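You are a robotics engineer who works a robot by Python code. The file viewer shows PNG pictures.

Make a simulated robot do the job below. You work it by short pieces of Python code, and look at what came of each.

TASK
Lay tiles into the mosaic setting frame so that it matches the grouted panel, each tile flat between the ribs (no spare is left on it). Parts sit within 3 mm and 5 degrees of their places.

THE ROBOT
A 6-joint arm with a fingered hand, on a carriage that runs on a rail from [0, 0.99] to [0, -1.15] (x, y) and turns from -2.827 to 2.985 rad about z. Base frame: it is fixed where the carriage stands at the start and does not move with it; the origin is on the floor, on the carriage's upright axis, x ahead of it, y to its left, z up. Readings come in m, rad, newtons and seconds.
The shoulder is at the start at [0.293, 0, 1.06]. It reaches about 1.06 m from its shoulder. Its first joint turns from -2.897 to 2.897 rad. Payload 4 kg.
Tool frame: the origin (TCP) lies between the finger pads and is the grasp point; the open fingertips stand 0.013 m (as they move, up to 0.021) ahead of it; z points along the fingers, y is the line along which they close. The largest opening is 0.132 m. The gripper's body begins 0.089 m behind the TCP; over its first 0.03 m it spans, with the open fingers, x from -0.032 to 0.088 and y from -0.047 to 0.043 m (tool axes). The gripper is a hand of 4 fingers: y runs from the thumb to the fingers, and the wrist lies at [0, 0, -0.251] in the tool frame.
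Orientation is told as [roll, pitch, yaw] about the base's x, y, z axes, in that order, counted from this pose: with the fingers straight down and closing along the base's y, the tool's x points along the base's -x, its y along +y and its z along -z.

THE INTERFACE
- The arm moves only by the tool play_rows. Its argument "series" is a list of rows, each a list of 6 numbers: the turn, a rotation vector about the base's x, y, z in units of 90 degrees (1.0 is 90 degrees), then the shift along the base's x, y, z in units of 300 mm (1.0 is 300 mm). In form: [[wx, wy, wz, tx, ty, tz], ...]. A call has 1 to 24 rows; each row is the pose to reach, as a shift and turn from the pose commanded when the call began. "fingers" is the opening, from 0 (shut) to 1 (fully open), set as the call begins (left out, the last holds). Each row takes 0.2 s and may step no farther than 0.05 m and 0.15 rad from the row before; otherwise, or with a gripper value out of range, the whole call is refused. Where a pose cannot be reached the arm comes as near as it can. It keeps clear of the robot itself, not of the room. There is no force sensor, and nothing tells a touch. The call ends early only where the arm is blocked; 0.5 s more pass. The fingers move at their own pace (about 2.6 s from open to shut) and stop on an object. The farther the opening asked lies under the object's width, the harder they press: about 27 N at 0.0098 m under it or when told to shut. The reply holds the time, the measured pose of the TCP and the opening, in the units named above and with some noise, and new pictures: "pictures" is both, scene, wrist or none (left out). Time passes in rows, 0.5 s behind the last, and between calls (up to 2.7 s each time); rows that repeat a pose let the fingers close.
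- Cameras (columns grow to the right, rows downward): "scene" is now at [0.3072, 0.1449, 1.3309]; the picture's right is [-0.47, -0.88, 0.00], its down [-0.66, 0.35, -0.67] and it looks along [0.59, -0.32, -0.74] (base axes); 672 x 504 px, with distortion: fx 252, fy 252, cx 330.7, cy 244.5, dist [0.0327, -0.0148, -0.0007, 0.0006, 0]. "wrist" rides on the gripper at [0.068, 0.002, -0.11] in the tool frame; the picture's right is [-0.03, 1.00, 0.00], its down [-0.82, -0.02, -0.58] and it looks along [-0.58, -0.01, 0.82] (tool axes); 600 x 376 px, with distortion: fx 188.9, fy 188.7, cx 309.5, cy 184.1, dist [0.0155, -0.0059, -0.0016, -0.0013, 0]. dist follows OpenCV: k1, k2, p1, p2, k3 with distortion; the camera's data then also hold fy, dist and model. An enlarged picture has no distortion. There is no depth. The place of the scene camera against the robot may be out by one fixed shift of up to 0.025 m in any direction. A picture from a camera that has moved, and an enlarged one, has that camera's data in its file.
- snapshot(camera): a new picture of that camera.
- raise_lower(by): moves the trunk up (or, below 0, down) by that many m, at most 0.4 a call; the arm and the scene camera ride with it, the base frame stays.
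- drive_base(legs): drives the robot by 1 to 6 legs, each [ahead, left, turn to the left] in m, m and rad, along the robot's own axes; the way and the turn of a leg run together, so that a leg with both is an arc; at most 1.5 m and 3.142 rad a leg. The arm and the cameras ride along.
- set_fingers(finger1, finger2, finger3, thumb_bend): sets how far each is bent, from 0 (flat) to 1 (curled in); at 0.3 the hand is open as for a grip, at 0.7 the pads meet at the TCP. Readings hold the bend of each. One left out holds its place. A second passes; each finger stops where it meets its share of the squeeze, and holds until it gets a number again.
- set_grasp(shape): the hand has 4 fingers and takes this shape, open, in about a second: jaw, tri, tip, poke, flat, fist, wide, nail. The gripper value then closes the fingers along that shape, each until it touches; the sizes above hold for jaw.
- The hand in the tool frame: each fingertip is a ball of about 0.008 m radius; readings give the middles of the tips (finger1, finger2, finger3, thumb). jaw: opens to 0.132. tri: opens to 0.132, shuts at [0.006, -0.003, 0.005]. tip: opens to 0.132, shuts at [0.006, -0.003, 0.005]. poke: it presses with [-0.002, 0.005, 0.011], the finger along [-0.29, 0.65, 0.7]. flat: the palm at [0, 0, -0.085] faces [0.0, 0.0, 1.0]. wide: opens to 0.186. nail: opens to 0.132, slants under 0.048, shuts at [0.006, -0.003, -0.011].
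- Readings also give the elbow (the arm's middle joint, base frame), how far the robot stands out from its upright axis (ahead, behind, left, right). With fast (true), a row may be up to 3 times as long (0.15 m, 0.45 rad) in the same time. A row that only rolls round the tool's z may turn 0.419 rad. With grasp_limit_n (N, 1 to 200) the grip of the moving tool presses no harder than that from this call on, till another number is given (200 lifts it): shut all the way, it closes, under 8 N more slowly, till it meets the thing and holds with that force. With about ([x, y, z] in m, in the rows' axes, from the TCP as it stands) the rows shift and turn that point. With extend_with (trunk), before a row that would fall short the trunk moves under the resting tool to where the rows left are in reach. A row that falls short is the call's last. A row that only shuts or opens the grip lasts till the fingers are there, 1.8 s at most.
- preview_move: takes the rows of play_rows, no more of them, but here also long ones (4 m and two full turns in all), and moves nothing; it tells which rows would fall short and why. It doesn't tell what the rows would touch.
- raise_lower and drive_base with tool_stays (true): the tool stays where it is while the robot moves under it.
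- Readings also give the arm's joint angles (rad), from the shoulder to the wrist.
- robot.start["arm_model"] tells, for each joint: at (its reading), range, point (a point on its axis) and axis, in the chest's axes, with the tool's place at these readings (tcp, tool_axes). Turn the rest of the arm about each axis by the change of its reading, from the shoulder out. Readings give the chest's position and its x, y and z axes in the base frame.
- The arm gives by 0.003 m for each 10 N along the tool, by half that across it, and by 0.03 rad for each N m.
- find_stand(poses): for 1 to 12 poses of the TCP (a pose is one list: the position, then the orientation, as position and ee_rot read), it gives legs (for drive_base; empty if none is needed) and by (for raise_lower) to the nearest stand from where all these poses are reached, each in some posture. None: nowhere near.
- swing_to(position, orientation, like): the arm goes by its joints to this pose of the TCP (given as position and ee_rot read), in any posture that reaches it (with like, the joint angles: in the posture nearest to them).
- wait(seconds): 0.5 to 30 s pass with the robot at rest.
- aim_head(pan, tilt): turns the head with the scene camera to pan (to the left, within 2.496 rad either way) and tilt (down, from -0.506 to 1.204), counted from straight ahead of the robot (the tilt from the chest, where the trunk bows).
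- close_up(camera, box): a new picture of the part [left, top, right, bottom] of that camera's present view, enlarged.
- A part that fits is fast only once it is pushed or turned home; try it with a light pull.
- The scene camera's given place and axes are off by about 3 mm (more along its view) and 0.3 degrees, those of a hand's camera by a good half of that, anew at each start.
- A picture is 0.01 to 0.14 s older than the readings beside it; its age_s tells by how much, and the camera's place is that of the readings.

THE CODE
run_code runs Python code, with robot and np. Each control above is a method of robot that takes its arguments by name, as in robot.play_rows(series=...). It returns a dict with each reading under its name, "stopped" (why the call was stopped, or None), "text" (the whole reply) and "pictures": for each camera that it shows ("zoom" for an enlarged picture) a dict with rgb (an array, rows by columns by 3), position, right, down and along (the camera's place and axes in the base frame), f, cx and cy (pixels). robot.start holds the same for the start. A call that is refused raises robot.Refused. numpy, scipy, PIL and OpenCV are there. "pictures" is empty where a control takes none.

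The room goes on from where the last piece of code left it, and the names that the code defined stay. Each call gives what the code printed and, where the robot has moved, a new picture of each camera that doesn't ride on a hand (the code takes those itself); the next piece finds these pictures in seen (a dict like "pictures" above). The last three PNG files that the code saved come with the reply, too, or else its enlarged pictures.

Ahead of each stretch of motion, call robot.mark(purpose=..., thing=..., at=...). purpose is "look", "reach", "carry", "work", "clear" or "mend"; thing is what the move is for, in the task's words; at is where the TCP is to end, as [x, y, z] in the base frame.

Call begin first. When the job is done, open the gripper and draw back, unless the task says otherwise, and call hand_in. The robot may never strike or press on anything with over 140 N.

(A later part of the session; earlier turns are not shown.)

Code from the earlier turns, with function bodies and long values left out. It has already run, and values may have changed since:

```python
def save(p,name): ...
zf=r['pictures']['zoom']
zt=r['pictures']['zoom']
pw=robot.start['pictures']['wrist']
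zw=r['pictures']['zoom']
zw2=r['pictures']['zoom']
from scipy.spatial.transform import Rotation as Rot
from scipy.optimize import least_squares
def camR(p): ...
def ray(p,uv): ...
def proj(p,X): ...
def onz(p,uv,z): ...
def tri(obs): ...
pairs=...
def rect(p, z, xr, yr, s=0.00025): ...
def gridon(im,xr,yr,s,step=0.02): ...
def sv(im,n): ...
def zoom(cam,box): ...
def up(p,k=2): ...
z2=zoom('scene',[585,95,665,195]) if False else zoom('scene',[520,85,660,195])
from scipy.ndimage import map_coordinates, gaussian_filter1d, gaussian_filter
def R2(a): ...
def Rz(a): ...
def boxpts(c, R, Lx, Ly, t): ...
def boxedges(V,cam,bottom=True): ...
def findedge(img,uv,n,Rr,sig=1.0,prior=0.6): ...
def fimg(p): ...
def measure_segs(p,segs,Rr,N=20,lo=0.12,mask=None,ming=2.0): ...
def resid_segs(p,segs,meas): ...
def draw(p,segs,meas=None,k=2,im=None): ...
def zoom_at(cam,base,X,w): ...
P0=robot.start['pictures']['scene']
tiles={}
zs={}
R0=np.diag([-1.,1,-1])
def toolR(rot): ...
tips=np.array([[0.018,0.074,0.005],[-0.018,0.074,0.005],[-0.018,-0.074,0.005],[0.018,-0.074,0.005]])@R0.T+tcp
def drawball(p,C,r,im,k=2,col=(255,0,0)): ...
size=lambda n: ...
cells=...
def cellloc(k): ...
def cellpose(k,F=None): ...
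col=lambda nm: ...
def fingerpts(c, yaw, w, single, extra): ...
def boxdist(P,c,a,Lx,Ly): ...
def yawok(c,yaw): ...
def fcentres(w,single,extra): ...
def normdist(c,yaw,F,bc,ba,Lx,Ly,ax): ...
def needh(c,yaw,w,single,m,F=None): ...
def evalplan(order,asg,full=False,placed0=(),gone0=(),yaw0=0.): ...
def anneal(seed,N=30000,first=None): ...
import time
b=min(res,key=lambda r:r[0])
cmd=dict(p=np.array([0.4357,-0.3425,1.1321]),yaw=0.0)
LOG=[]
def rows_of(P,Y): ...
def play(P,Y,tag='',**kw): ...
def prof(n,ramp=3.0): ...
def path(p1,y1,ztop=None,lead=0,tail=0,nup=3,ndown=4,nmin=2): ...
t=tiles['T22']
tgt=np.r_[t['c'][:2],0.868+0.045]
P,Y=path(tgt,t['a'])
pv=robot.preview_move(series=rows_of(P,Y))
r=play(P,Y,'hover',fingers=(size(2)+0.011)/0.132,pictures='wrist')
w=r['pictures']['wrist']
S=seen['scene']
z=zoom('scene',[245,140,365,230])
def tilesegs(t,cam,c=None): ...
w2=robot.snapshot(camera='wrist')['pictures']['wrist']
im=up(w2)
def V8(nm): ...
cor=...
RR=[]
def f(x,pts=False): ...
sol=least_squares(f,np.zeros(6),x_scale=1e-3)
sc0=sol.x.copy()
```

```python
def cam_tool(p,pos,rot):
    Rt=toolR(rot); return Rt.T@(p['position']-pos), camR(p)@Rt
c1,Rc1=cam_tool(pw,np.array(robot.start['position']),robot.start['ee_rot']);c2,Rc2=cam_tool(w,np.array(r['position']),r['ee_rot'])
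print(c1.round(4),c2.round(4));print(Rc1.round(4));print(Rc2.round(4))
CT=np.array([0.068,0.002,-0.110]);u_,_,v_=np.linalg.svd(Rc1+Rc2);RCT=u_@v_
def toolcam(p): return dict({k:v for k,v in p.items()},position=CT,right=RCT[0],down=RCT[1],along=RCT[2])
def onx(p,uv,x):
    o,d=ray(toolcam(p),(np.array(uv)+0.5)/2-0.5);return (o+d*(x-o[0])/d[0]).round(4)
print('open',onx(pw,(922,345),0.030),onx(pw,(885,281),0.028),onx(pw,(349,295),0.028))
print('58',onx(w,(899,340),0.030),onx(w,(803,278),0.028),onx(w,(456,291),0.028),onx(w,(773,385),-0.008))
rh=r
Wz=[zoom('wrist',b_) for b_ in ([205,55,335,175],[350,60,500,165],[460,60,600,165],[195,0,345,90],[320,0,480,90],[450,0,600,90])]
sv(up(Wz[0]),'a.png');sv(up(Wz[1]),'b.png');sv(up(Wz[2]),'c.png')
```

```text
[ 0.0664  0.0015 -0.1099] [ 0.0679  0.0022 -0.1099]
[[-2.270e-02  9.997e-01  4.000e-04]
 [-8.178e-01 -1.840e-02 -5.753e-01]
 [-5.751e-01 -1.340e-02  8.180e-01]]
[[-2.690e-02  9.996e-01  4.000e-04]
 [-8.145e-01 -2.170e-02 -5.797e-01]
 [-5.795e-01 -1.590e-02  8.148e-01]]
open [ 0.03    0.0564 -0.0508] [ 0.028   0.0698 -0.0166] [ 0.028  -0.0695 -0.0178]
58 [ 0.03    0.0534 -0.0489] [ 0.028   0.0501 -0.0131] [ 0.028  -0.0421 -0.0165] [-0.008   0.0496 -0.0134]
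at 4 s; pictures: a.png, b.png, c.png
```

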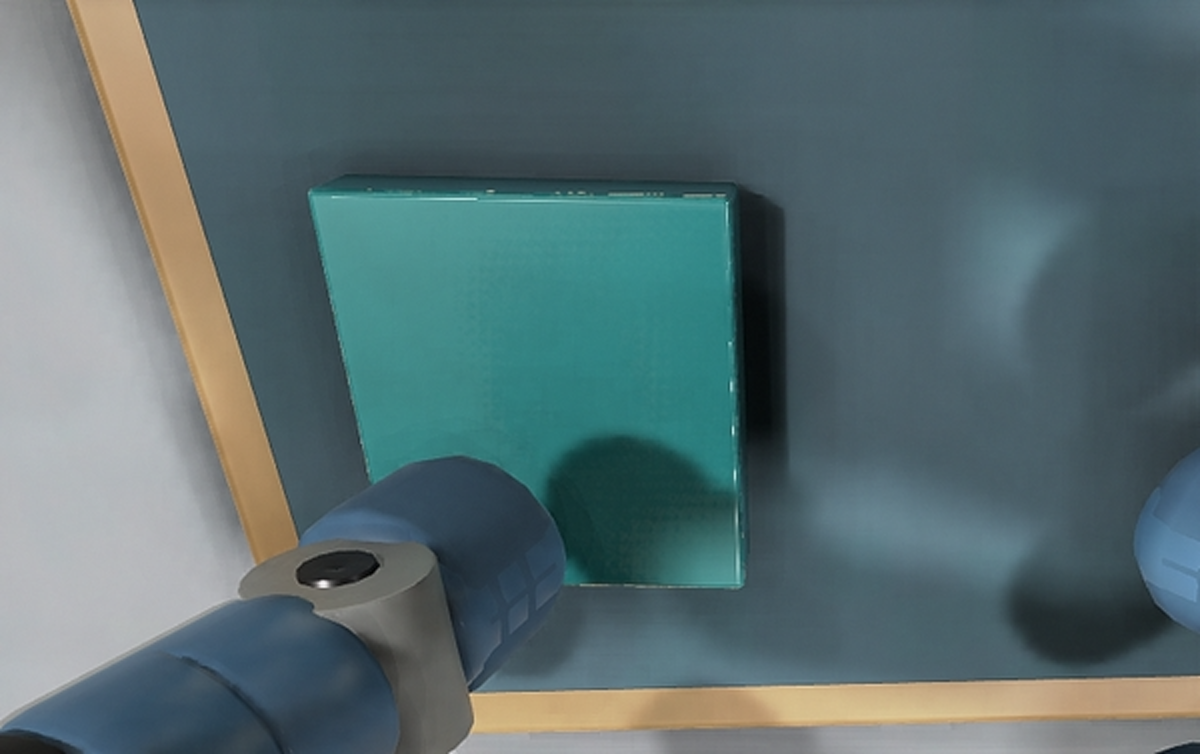

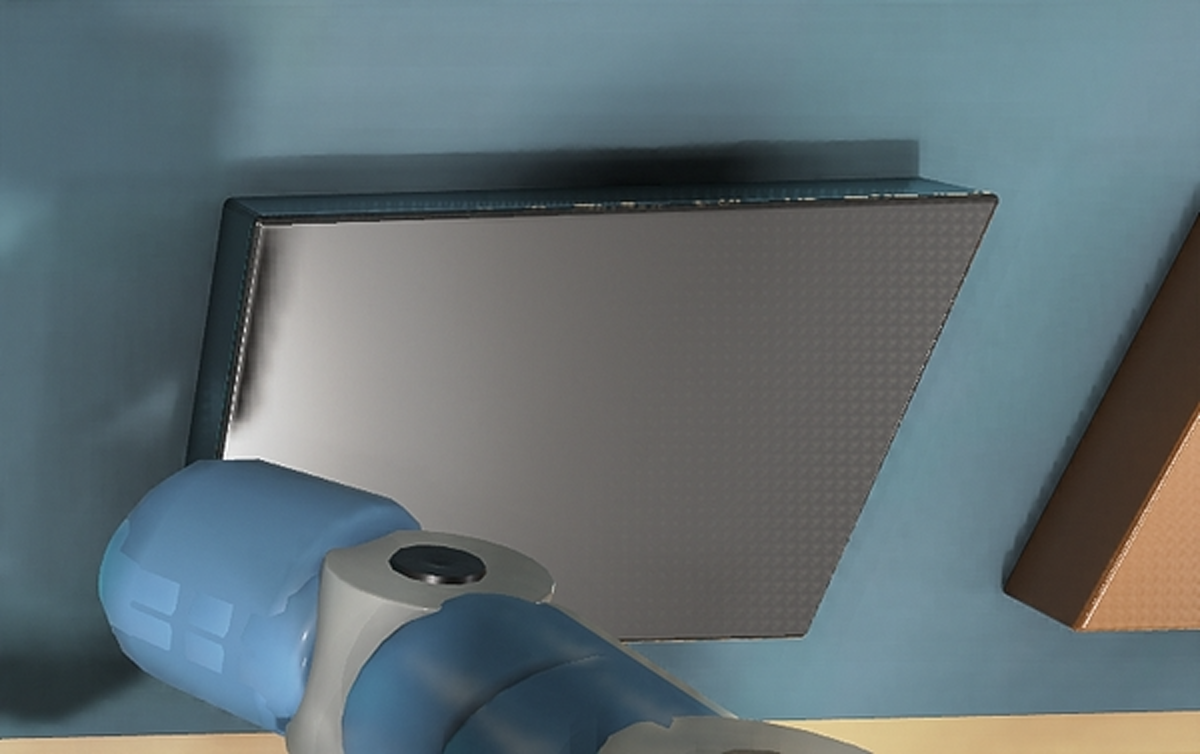

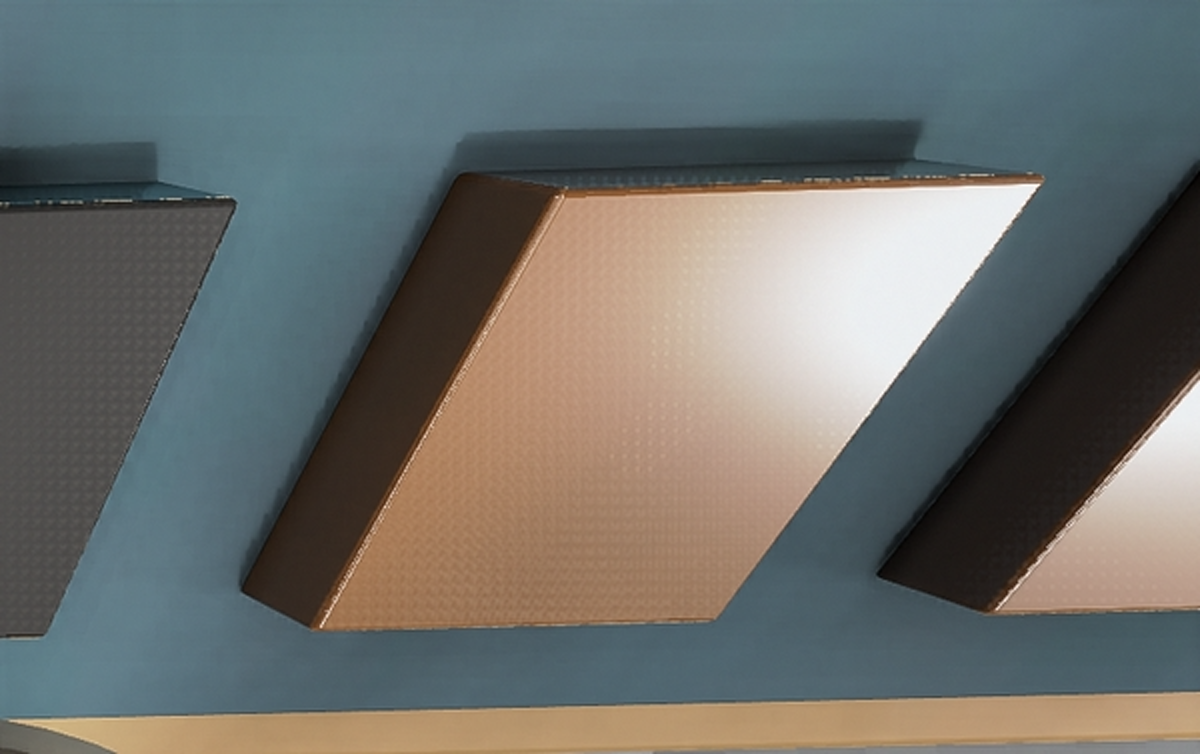

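```python
def corr_scene(p,x):
    R=Rot.from_rotvec(x[3:6]).as_matrix(); fimg(p)
    return dict(p,position=p['position']+x[:3],right=R@p['right'],down=R@p['down'],along=R@p['along'])
def orth(M): u,_,v=np.linalg.svd(M); return u@v
def corr_wrist(p,x,n=np.zeros(6)):
    fimg(p); Rc=orth(camR(p)); Rn=Rot.from_rotvec(n[3:]).as_matrix()
    R2_=Rot.from_rotvec(x[3:6]).as_matrix()@Rc@Rn.T
    return dict(p,position=p['position']+Rc.T@x[:3]+n[:3],right=R2_[0],down=R2_[1],along=R2_[2])
EDG=[(ax,s1,s2) for ax in range(3) for s1 in(-1,1) for s2 in(-1,1)]
def pickedges(c,R,dims,cam,vert=False,bottom=True,interior=True):
    h=np.array(dims)/2; cc=R.T@(cam-c)+[0,0,h[2]]; out=[]
    for ax,s1,s2 in EDG:
        if ax==2 and not vert: continue
        i,j=[k for k in range(3) if k!=ax]; m=np.zeros(3); m[i]=s1*h[i]; m[j]=s2*h[j]
        if ax!=2 and s2<0 and not bottom: continue
        v=cc-m; v[ax]=0; v/=np.linalg.norm(v); a,b=s1*v[i],s2*v[j]
        if a<=0 and b<=0: continue
        if a>0 and b>0:
            if min(a,b)<0.12 or not interior: continue
            n=np.zeros(3); n[i]=s1*.7071; n[j]=s2*.7071
        else:
            n=np.zeros(3); n[i]=s1*abs(b); n[j]=s2*abs(a)
        out.append((ax,i,j,s1,s2,n))
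    return out
BEV=0.0007
def edgesegs(c,R,dims,E,bev=None):
    bev=BEV if bev is None else bev
    h=np.array(dims)/2; S=[]
    for ax,i,j,s1,s2,n in E:
        m=np.zeros(3); m[i]=s1*(h[i]-bev); m[j]=s2*(h[j]-bev); m=m+n*bev-[0,0,h[2]]; d=np.zeros(3); d[ax]=h[ax]
        S.append((c+R@(m-d),c+R@(m+d)))
    return S
def segdist_ray(o,X,A,B):
    # distance between the sight lines o->X and the segment AB
    best=np.full(len(X),9.)
    D=X-o; L=np.linalg.norm(D,axis=1); D=D/L[:,None]
    for s in np.linspace(0,1,9):
        q=A+s*(B-A)-o; t=np.clip(D@q,0,L); best=np.minimum(best,np.linalg.norm(q-t[:,None]*D,axis=1))
    return best
def handmask(p,opening):
    Rt=camR(p).T@RCT; o=p['position']   # tool axes in base
    ty=opening/2+0.008
    j3=np.interp(opening,[0,0.058,0.132],[0.026,0.050,0.070]); j3t=np.interp(opening,[0,0.058,0.132],[0.018,0.042,0.0695])
    j2=np.interp(opening,[0,0.058,0.132],[0.044,0.0534,0.0564])
    def mask(X,uv):
        Xt=(X-o)@Rt+CT; ok=np.ones(len(X),bool)
        for sx in(-0.018,0.018):
            for sy in(-1,1):
                jj=j3t if(sx>0 and sy<0) else j3
                ch=[(np.array([sx,sy*ty,0.005]),0.0112),(np.array([sx,sy*jj,-0.015]),0.0145),(np.array([sx,sy*j2,-0.05]),0.017),(np.array([sx,sy*0.033,-0.09]),0.017)]
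                ok&=segdist_ray(CT,Xt,ch[0][0],ch[1][0])>0.0118
                ok&=segdist_ray(CT,Xt,ch[1][0],ch[2][0])>0.0150
                ok&=segdist_ray(CT,Xt,ch[2][0],ch[3][0])>0.018
        c=(Xt-CT)@RCT.T; ok&=(c[:,1]/c[:,2]<0.52)&(c[:,2]>0.02)
        return ok
    return mask
# rib centre lines of the frame in grid units (x = 4-v, y = 4-u)
unit=set()
for _,u0,u1,v0,v1 in cells.values():
    for u in range(u0,u1): unit|={((4-v0,4-u),(4-v0,3-u)),((4-v1,4-u),(4-v1,3-u))}
    for v in range(v0,v1): unit|={((4-v,4-u0),(3-v,4-u0)),((4-v,4-u1),(3-v,4-u1))}
unit=np.array(sorted(unit),float)
def ridgesegs(c,a,z,pitch):
    Q=unit@R2(a).T*pitch+c; return [(np.r_[A,z],np.r_[B,z]) for A,B in Q]
def measure_band(p,segs,Rr,N=3):
    out=[];img=fimg(p).mean(2);ts=np.arange(-Rr,Rr+.01,0.25)
    for A,B in segs:
        s=np.linspace(.3,.7,N);uv=proj(p,A+s[:,None]*(B-A));d=proj(p,B)-proj(p,A);d/=np.linalg.norm(d);n=np.tile([-d[1],d[0]],(N,1))
        P=uv[:,None]+ts[None,:,None]*n[:,None];pr=map_coordinates(img,[P[...,1],P[...,0]],order=1)
        wgt=np.clip(pr-(pr.max(1,keepdims=True)*0.55+np.median(pr,1,keepdims=True)*0.45),0,None)+1e-9
        out.append((s,uv+((wgt*ts).sum(1)/wgt.sum(1))[:,None]*n,n))
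    return out
# initial values
SC=sc0.copy();WC=np.zeros(6);ZT=0.8787;PITCH=0.025;GAP=0.004;TH=0.0118
Pc=corr_scene(P0,SC)
for nm,t in tiles.items():
    t['c']=onz(Pc,proj(P0,t['c']),ZT)
tiles['T22old']=tiles['T22'];zs['T22old']=zs['T22']
cs=[onz(Wz[0],(np.array(q)+.5)/2-.5,ZT) for q in ((309,191),(733,197),(741,587))]
tiles['T22']=dict(nx=2,ny=2,c=(cs[0]+cs[2])/2,a=np.arctan2(*(cs[1]-cs[0])[1::-1])-np.pi/2);zs['T22']=z
Xs=f(sc0,True)[11:15];FR=dict(c=Xs[:,:2].mean(0),a=np.radians(9.1),z=0.865)
names=list(tiles)
shots={'s0':([zw,zw2],0.132),'s1':(Wz,0.058)}
def unpack(x):
    d=dict(SC=x[:6],WC=x[6:12],ZT=x[12],PITCH=x[13],GAP=x[14],TH=x[15],F=x[16:20],N={k:x[20+6*i:26+6*i] for i,k in enumerate(shots)})
    o=20+6*len(shots); d['T']={nm:x[o+3*i:o+3*i+3] for i,nm in enumerate(names)}; return d
x=np.r_[SC,WC,ZT,PITCH,GAP,TH,FR['c'],FR['a'],0.869,np.zeros(6*len(shots)),np.concatenate([np.r_[tiles[n]['c'][:2],tiles[n]['a']] for n in names])]
def getcam(d,p,sh): return corr_scene(p,d['SC']) if sh=='scene' else corr_wrist(p,d['WC'],d['N'][sh])
def tbox(d,nm): q=d['T'][nm]; return np.r_[q[:2],d['ZT']],Rz(q[2]),(tiles[nm]['nx']*d['PITCH']-d['GAP'],tiles[nm]['ny']*d['PITCH']-d['GAP'],d['TH'])
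def collect(d,Rr):
    obs=[]
    for nm in names:
        for p,sh in [(zs[nm],'scene')]+[(q,k) for k in shots for q in shots[k][0]]:
            if sh!='scene' and nm=='T22old': continue
            c=getcam(d,p,sh);bx=tbox(d,nm)
            if (bx[0]-c['position'])@c['along']<0.05: continue
            E=pickedges(*bx,c['position'])
            if sh=='scene' and bx[0][0]>0.85: E=[e for e in E if not(e[0]==1 and e[3]==1)]
            if sh=='s0': E=[e for e in E if e[4]>0]
            m=measure_segs(c,edgesegs(*bx,E),Rr,N=10,mask=None if sh=='scene' else handmask(c,shots[sh][1]))
            if sum(len(q[0]) for q in m)>3: obs.append((p,sh,nm,E,m))
    for p,sh in((zf,'scene'),(zw,'s0')):
        c=getcam(d,p,sh);obs.append((p,sh,'frame',None,measure_band(c,ridgesegs(d['F'][:2],d['F'][2],d['F'][3],d['PITCH']),8)))
    return obs
def osegs(d,o): return ridgesegs(d['F'][:2],d['F'][2],d['F'][3],d['PITCH']) if o[2]=='frame' else edgesegs(*tbox(d,o[2]),o[3])
def fastres(c,segs,m):
    X=np.concatenate([A+s[:,None]*(B-A) for (A,B),(s,q,n) in zip(segs,m)]);return ((proj(c,X)-np.concatenate([q[1] for q in m]))*np.concatenate([q[2] for q in m])).sum(1)
def bres(x,obs):
    d=unpack(x);out=[fastres(getcam(d,o[0],o[1]),osegs(d,o),o[4])/1.5 for o in obs]
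    out+=[d['SC'][:3]/0.02,d['SC'][3:]/0.005,d['WC'][:3]/0.0012,d['WC'][3:]/0.002]+[v/([0.0004]*3+[0.001]*3) for v in d['N'].values()]
    return np.concatenate(out)
t0=time.time()
for Rr in(8,5,4):
    obs=collect(unpack(x),Rr);sol=least_squares(bres,x,args=(obs,),loss='soft_l1',f_scale=0.5,x_scale=1e-3,max_nfev=8);x=sol.x;d=unpack(x)
    print(Rr,np.median(abs(sol.fun)).round(2),{k:np.round(d[k],4) for k in('SC','WC','ZT','PITCH','GAP','TH','F')},time.time()-t0)
print({k:v.round(4) for k,v in d['N'].items()});print(d['T']['T22'],d['T']['T22old'])
for p,n in((Wz[0],'a.png'),(Wz[2],'b.png'),(zw2,'c.png')):
    im=up(p)
    for o in obs:
        if o[0] is p: draw(getcam(d,p,o[1]),osegs(d,o),o[4],im=im)
    sv(im,n)
```

```text
8 0.2 {'SC': array([ 0.0016, -0.0129, -0.0096, -0.0028, -0.0008,  0.0014]), 'WC': array([-0.0001, -0.0002,  0.0002,  0.0003, -0.0005, -0.0005]), 'ZT': np.float64(0.8789), 'PITCH': np.float64(0.025), 'GAP': np.float64(0.0041), 'TH': np.float64(0.0121), 'F': array([ 0.6995, -0.3613,  0.1587,  0.8692])} 20.20212411880493
5 0.17 {'SC': array([ 0.0041, -0.0112, -0.0091, -0.0047,  0.0016, -0.0008]), 'WC': array([ 0.    ,  0.    , -0.    ,  0.0007, -0.0009, -0.0005]), 'ZT': np.float64(0.8796), 'PITCH': np.float64(0.025), 'GAP': np.float64(0.0043), 'TH': np.float64(0.0121), 'F': array([ 0.6998, -0.3614,  0.1578,  0.8696])} 31.328559637069702
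4 0.17 {'SC': array([ 0.004 , -0.0113, -0.0089, -0.0046,  0.0018, -0.0007]), 'WC': array([-0.    ,  0.    , -0.    ,  0.0008, -0.0009, -0.0005]), 'ZT': np.float64(0.8796), 'PITCH': np.float64(0.025), 'GAP': np.float64(0.0042), 'TH': np.float64(0.0121), 'F': array([ 0.6998, -0.3614,  0.158 ,  0.8697])} 42.59796380996704
{'s0': array([ 0.0001,  0.    ,  0.0006, -0.0001, -0.    , -0.0012]), 's1': array([-0.0001, -0.    , -0.0005,  0.0004, -0.0002,  0.0014])}
[ 0.849411   -0.09545616 -0.09533377] [ 0.85566838 -0.06591642 -0.04995566]
at 4 s; pictures: a.png, b.png, c.png
```

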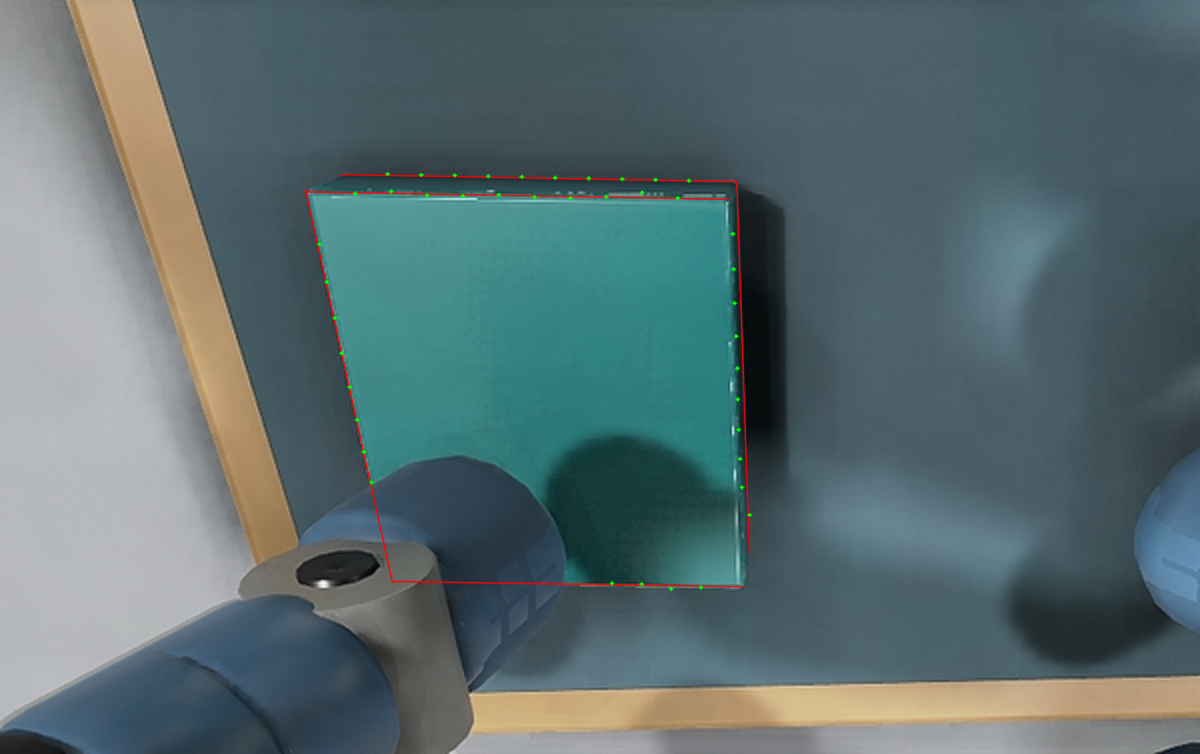

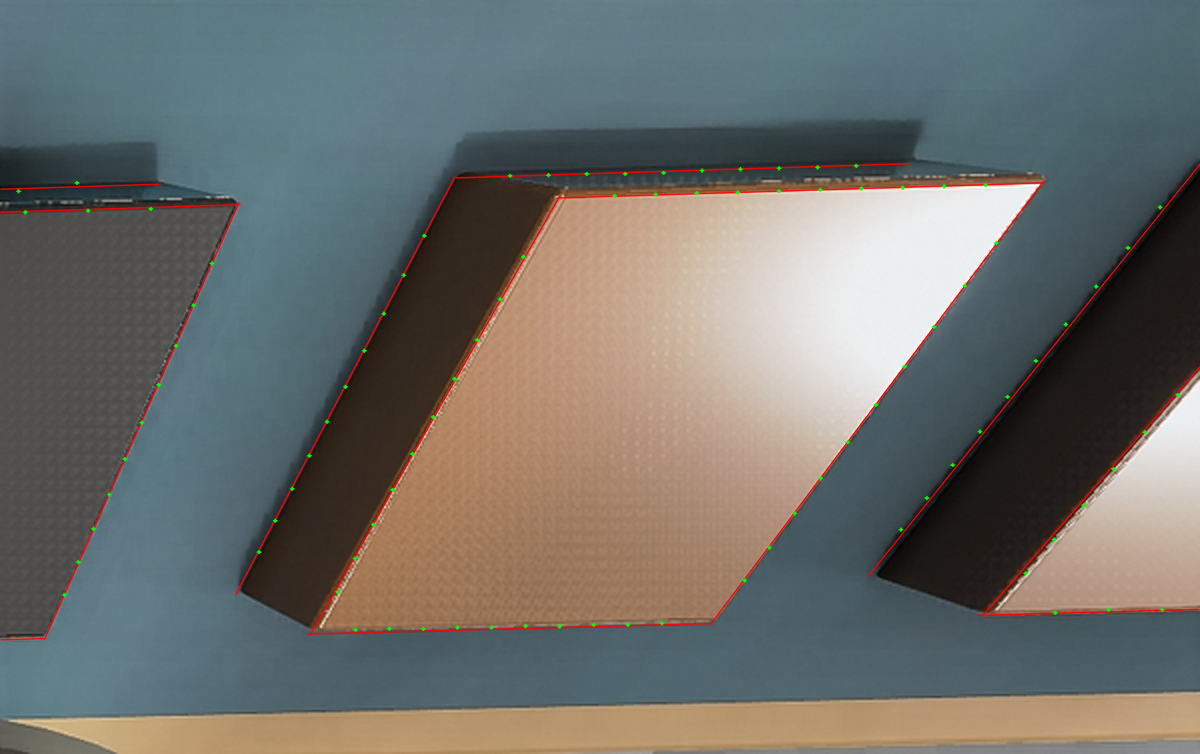

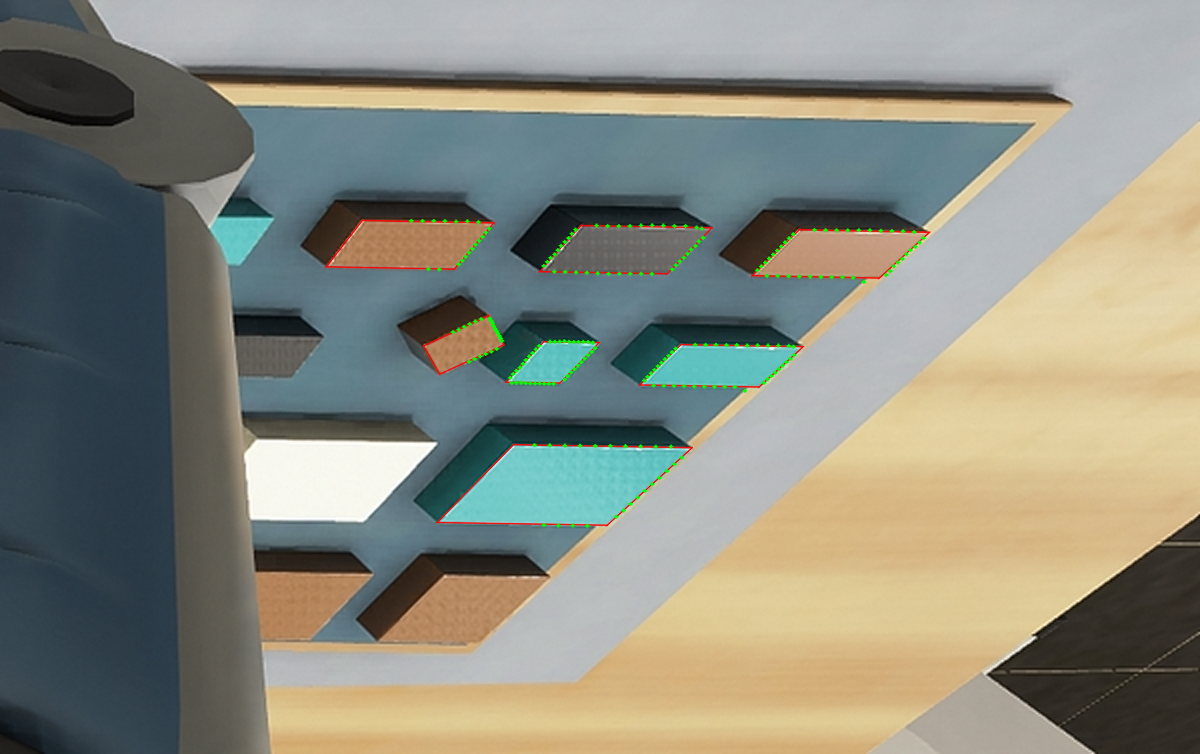

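```python
SC=d['SC'].copy();WC=d['WC'].copy();ZT=float(d['ZT']);PITCH=0.025;GAP=0.004;TH=0.012
for nm in names: q=d['T'][nm];tiles[nm]['c']=np.r_[q[:2],ZT];tiles[nm]['a']=float(q[2])
del tiles['T22old']
FR=dict(c=d['F'][:2].copy(),a=float(d['F'][2]),z=0.866)
zc=corr_scene(zoom('scene',[265,165,330,205]),SC);im=up(zc)
Rt=Rz(cmd['yaw'])@R0
for q in ([.018,.037,.005],[-.018,.037,.005],[-.018,-.037,.005],[.018,-.037,.005]): drawball(zc,Rt@q+cmd['p'],0.008,im)
sv(im,'a.png')
z2c=corr_scene(z2,SC);im=up(z2c)
for C in tips: drawball(z2c,C,0.008,im)
sv(im,'b.png')
zz=zoom('wrist',[230,115,390,215]);im=up(zz)
for q in ([.018,.037,.005],[-.018,.037,.005],[-.018,-.037,.005],[.018,-.037,.005]): drawball(toolcam(zz),np.array(q),0.008,im)
sv(im,'c.png')
def isect(a,b,c,d_):
    h=lambda q:np.r_[q,1.];X=np.cross(np.cross(h(a),h(b)),np.cross(h(c),h(d_)));return X[:2]/X[2]
hv=lambda q:(np.array(q)+.5)/2-.5
W0=corr_wrist(Wz[0],WC,d['N']['s1'])
print(tri([(W0,hv(isect((68,0),(255,565),(472,733),(1200,717)))),(corr_scene(z,SC),hv((836,519)))]))
print(tri([(W0,hv(isect((133,0),(296,540),(472,692),(1200,677)))),(corr_scene(z,SC),hv((822,538)))]))
```

```text
(array([ 0.89991156, -0.14612008,  0.86614414]), [np.float64(0.00017684974513366392), np.float64(0.00017684974513344884)])
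(array([ 0.89242622, -0.1382655 ,  0.86726668]), [np.float64(0.00025868618394311253), np.float64(0.0002586861839428795)])
at 4 s; pictures: a.png, b.png, c.png
```

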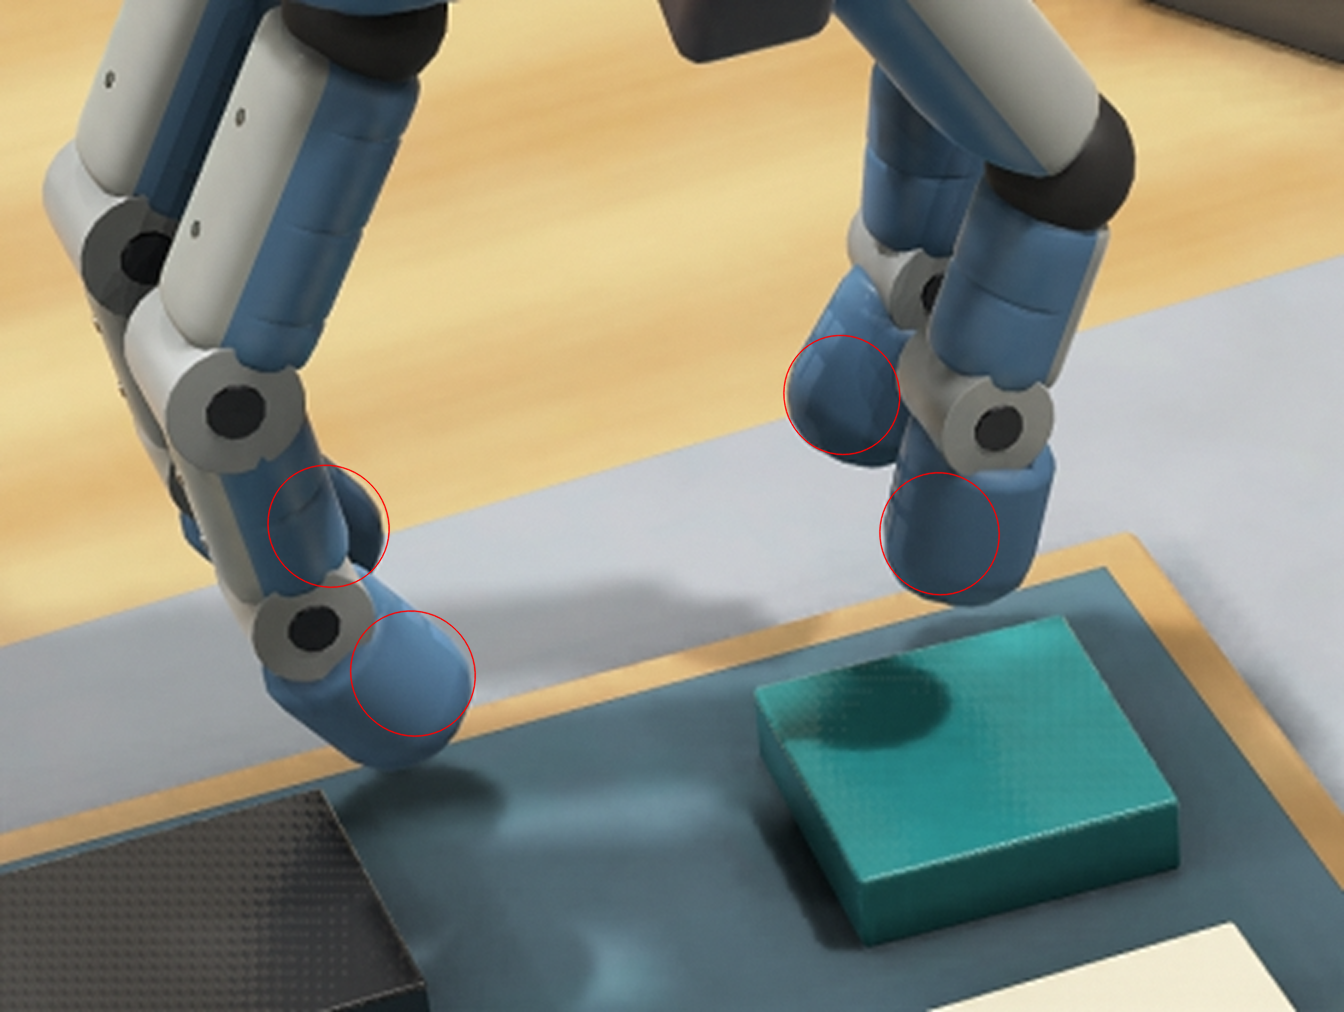

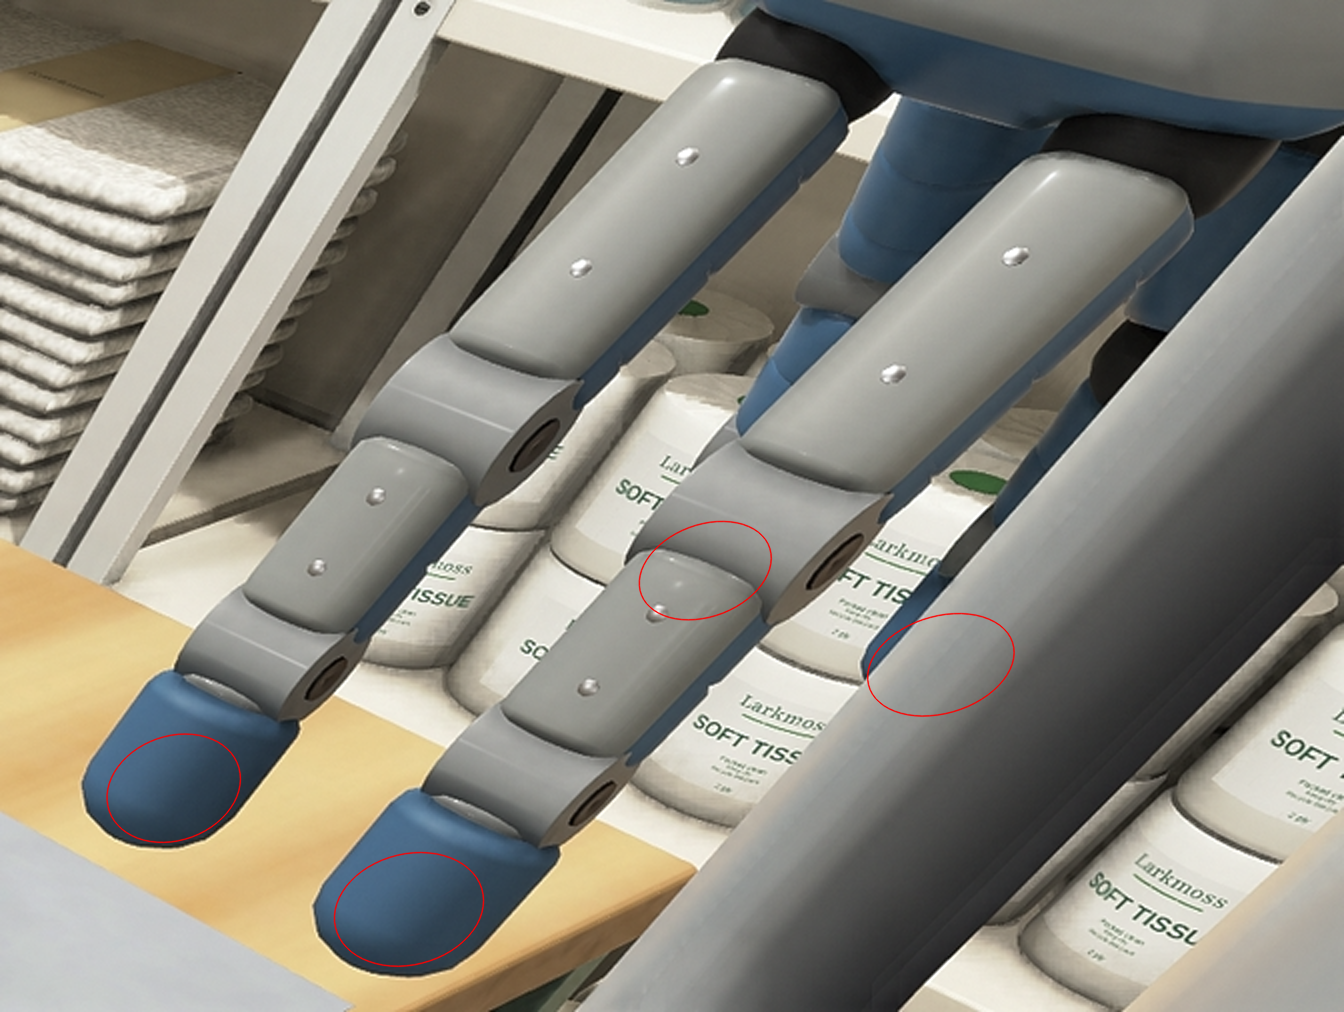

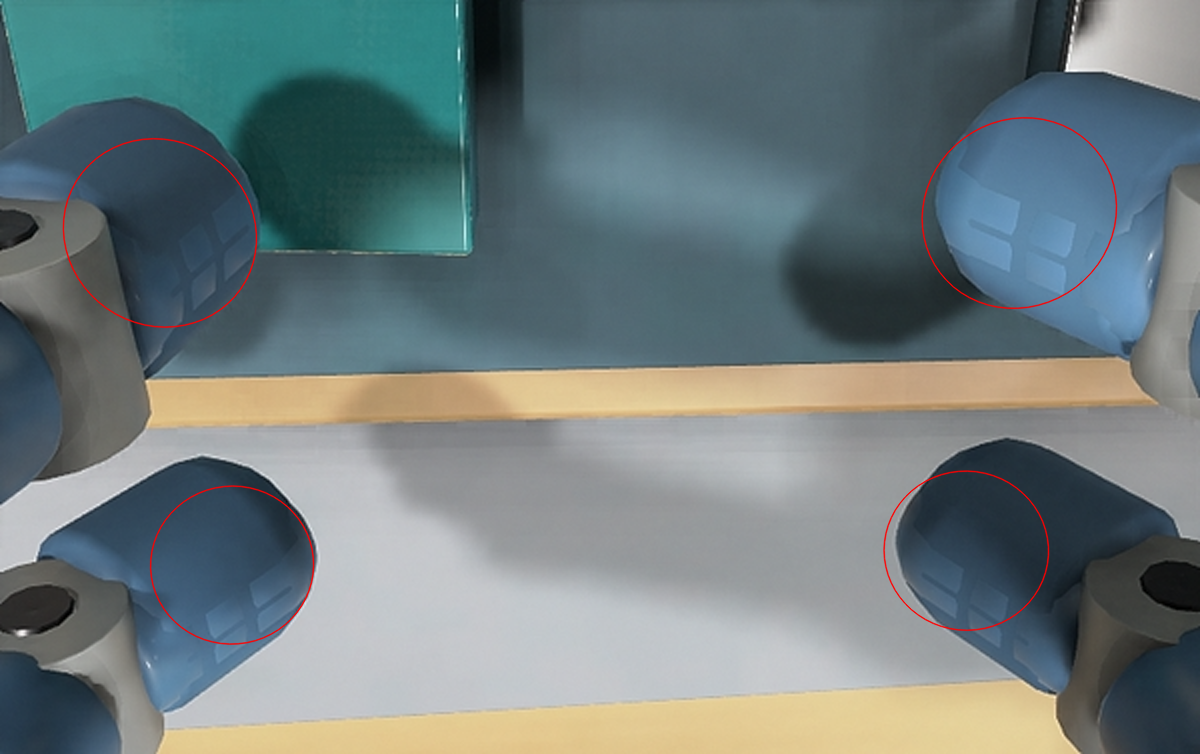

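```python
t=tiles['T22'];tgt=np.r_[t['c'][:2],0.8835]
s=np.r_[prof(3),1,1];u=np.array([0.03,0.15,0.45,0.82,1.0])
P=cmd['p']+s[:,None]*(tgt-cmd['p']);P[:,2]=cmd['p'][2]+u*(tgt[2]-cmd['p'][2]);Y=cmd['yaw']+s*(t['a']-cmd['yaw'])
robot.mark(purpose='reach',thing='teal 2x2 tile',at=[float(v) for v in tgt])
r=play(P,Y,'down',pictures='wrist');w=r['pictures']['wrist'];print(w['position'],w['right'],w['along'])
zz=zoom('wrist',[230,115,390,215]);c=corr_wrist(zz,WC)
bx=(t['c'],Rz(t['a']),(0.046,0.046,TH));sv(draw(c,edgesegs(*bx,pickedges(*bx,c['position']))),'a.png')
zc=corr_scene(zoom('scene',[280,175,345,215]),SC);sv(up(zc),'b.png')
```

```text
down t 5.0 n 5 err mm [ 1.6 -1.3 -0.3] rot [0.    0.001] -0.001 open 0.058 stop None
[ 0.7824 -0.0881  0.9928] [ 1.194e-01  9.928e-01 -8.000e-04] [ 0.5733 -0.0696 -0.8164]
at 5 s; pictures: scene, a.png, b.png
```

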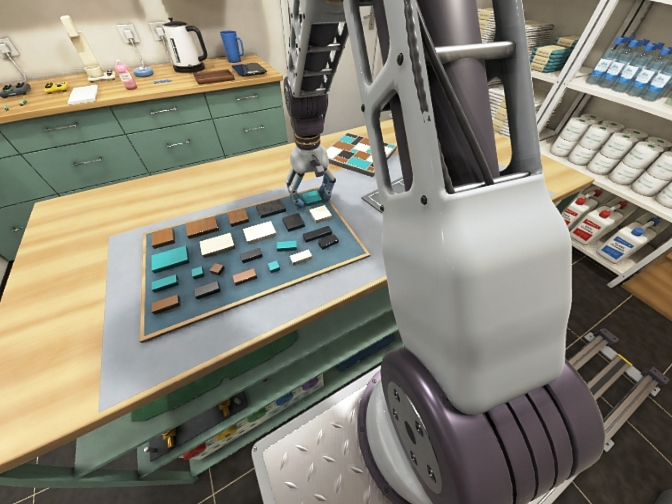

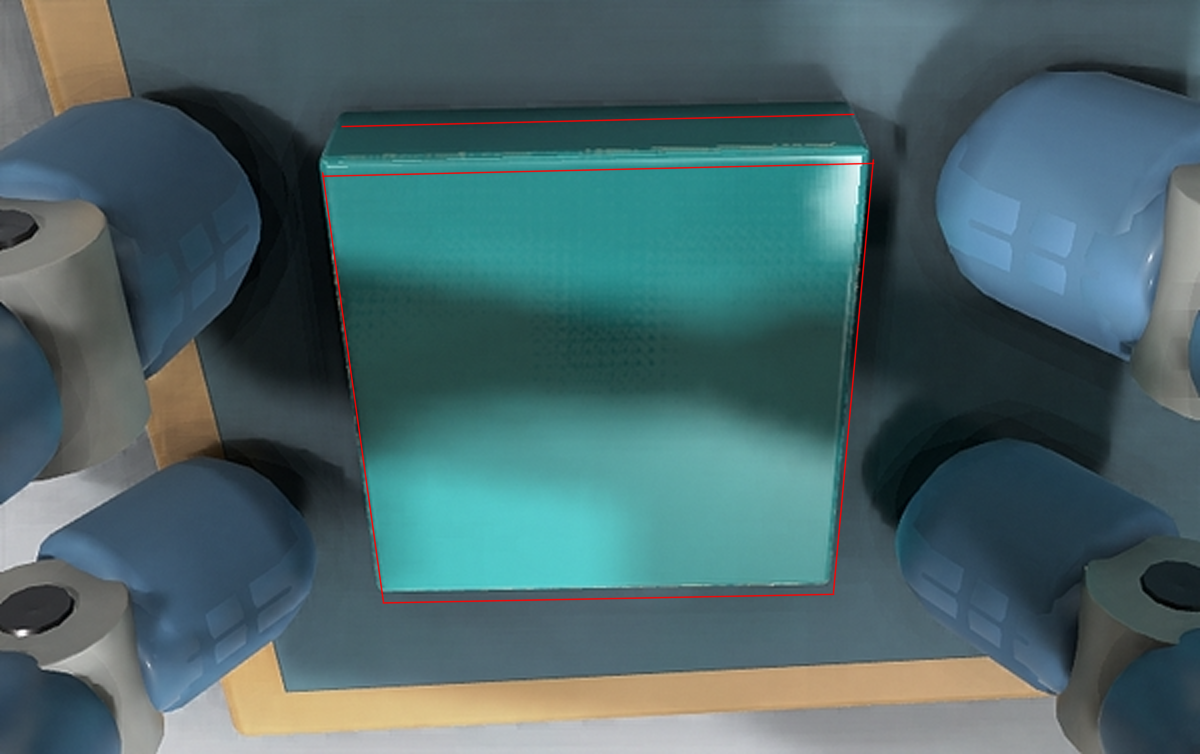

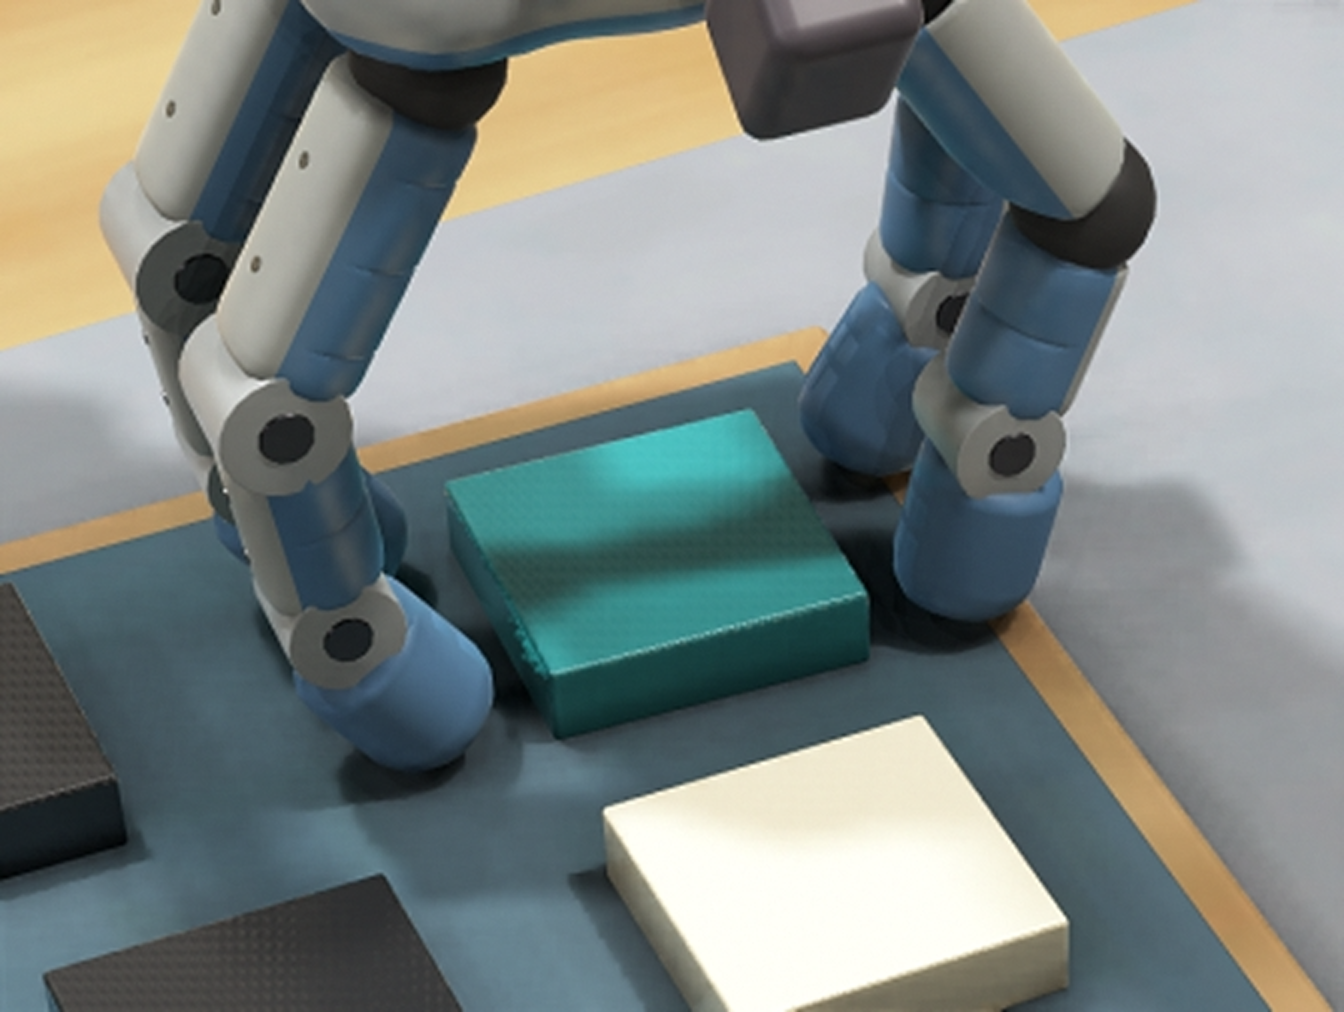

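```python
def tcam(p):
    # the wrist picture as a camera in the tool's 'upright' axes (x = -tool x, z up), origin at the TCP
    fimg(p); M=Rot.from_rotvec(WC[3:]).as_matrix()@RCT@R0
    return dict(p,position=R0@CT,right=M[0],down=M[1],along=M[2])
def hmask_t(opening):
    m=handmask(dict(position=R0@CT,right=(RCT@R0)[0],down=(RCT@R0)[1],along=(RCT@R0)[2]),opening); return m
def fit_held(ps,Lx,Ly,x0,opening,sig=(0.003,0.003,0.0015,0.05,0.02,0.02),name=None,Rs=(14,7,4)):
    cs=[tcam(p) for p in ps];x=np.array(x0,float);dims=(Lx,Ly,TH);mk=hmask_t(opening)
    pose=lambda x:(x[:3],Rot.from_euler('xyz',[x[4],x[5],x[3]]).as_matrix(),dims)
    for Rr in Rs:
        E=pickedges(*pose(x),cs[0]['position'],vert=True)
        ms=[measure_segs(c,edgesegs(*pose(x),E),Rr*c['f']/700,N=24,lo=0.07,mask=mk,ming=1.0) for c in cs]
        for m in ms:
            for i,e in enumerate(E):
                if e[0]==2: m[i]=tuple(q[::4] for q in m[i])
        fr=lambda x:np.concatenate([fastres(c,edgesegs(*pose(x),E),m)/(c['f']/700) for c,m in zip(cs,ms)]+[3*(x-x0)/sig])
        sol=least_squares(fr,x,loss='soft_l1',f_scale=0.7,x_scale=[1e-3]*3+[1e-2]*3);x=sol.x
    print('held mm',(x[:3]*1000).round(2),'deg',np.degrees(x[3:]).round(2),'res',np.median(abs(sol.fun)).round(2))
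    if name: sv(draw(cs[0],edgesegs(*pose(x),E),ms[0]),name)
    return x
h0=fit_held([zz],0.046,0.046,[-0.001,0,-0.004,0,0,0],0.058,sig=(0.003,0.003,0.003,0.05,0.002,0.002),name='a.png')
robot.mark(purpose='reach',thing='teal 2x2 tile',at=[float(v) for v in cmd['p']])
r=play([cmd['p']],[cmd['yaw']],'close',fingers=(0.046-0.008)/0.132,grasp_limit_n=10)
print(r['fingertips'],r['bend'])
zz=zoom('wrist',[230,115,390,215]);print(zz['position'],zz['right'],zz['along'])
h1=fit_held([zz],0.046,0.046,h0,0.046,name='b.png')
```

```text
held mm [-1.81  0.7  -3.63] deg [-0.22 -0.   -0.04] res 0.33
close t 6.2 n 1 err mm [ 1.5 -1.3 -0.4] rot [0.    0.001] -0.001 open 0.0426 stop None
[[0.0182, 0.0284, 0.0049], [-0.0171, 0.028, 0.0055], [-0.0176, -0.0296, 0.005], [0.0175, -0.0293, 0.0051]] [0.58, 0.58, 0.58, 0.57]
[ 0.7824 -0.0881  0.9927] [ 1.195e-01  9.928e-01 -9.000e-04] [ 0.5732 -0.0698 -0.8164]
held mm [-1.88  0.51 -2.65] deg [ 0.23  0.18 -0.83] res 0.38
at 6 s; pictures: scene, a.png, b.png
```

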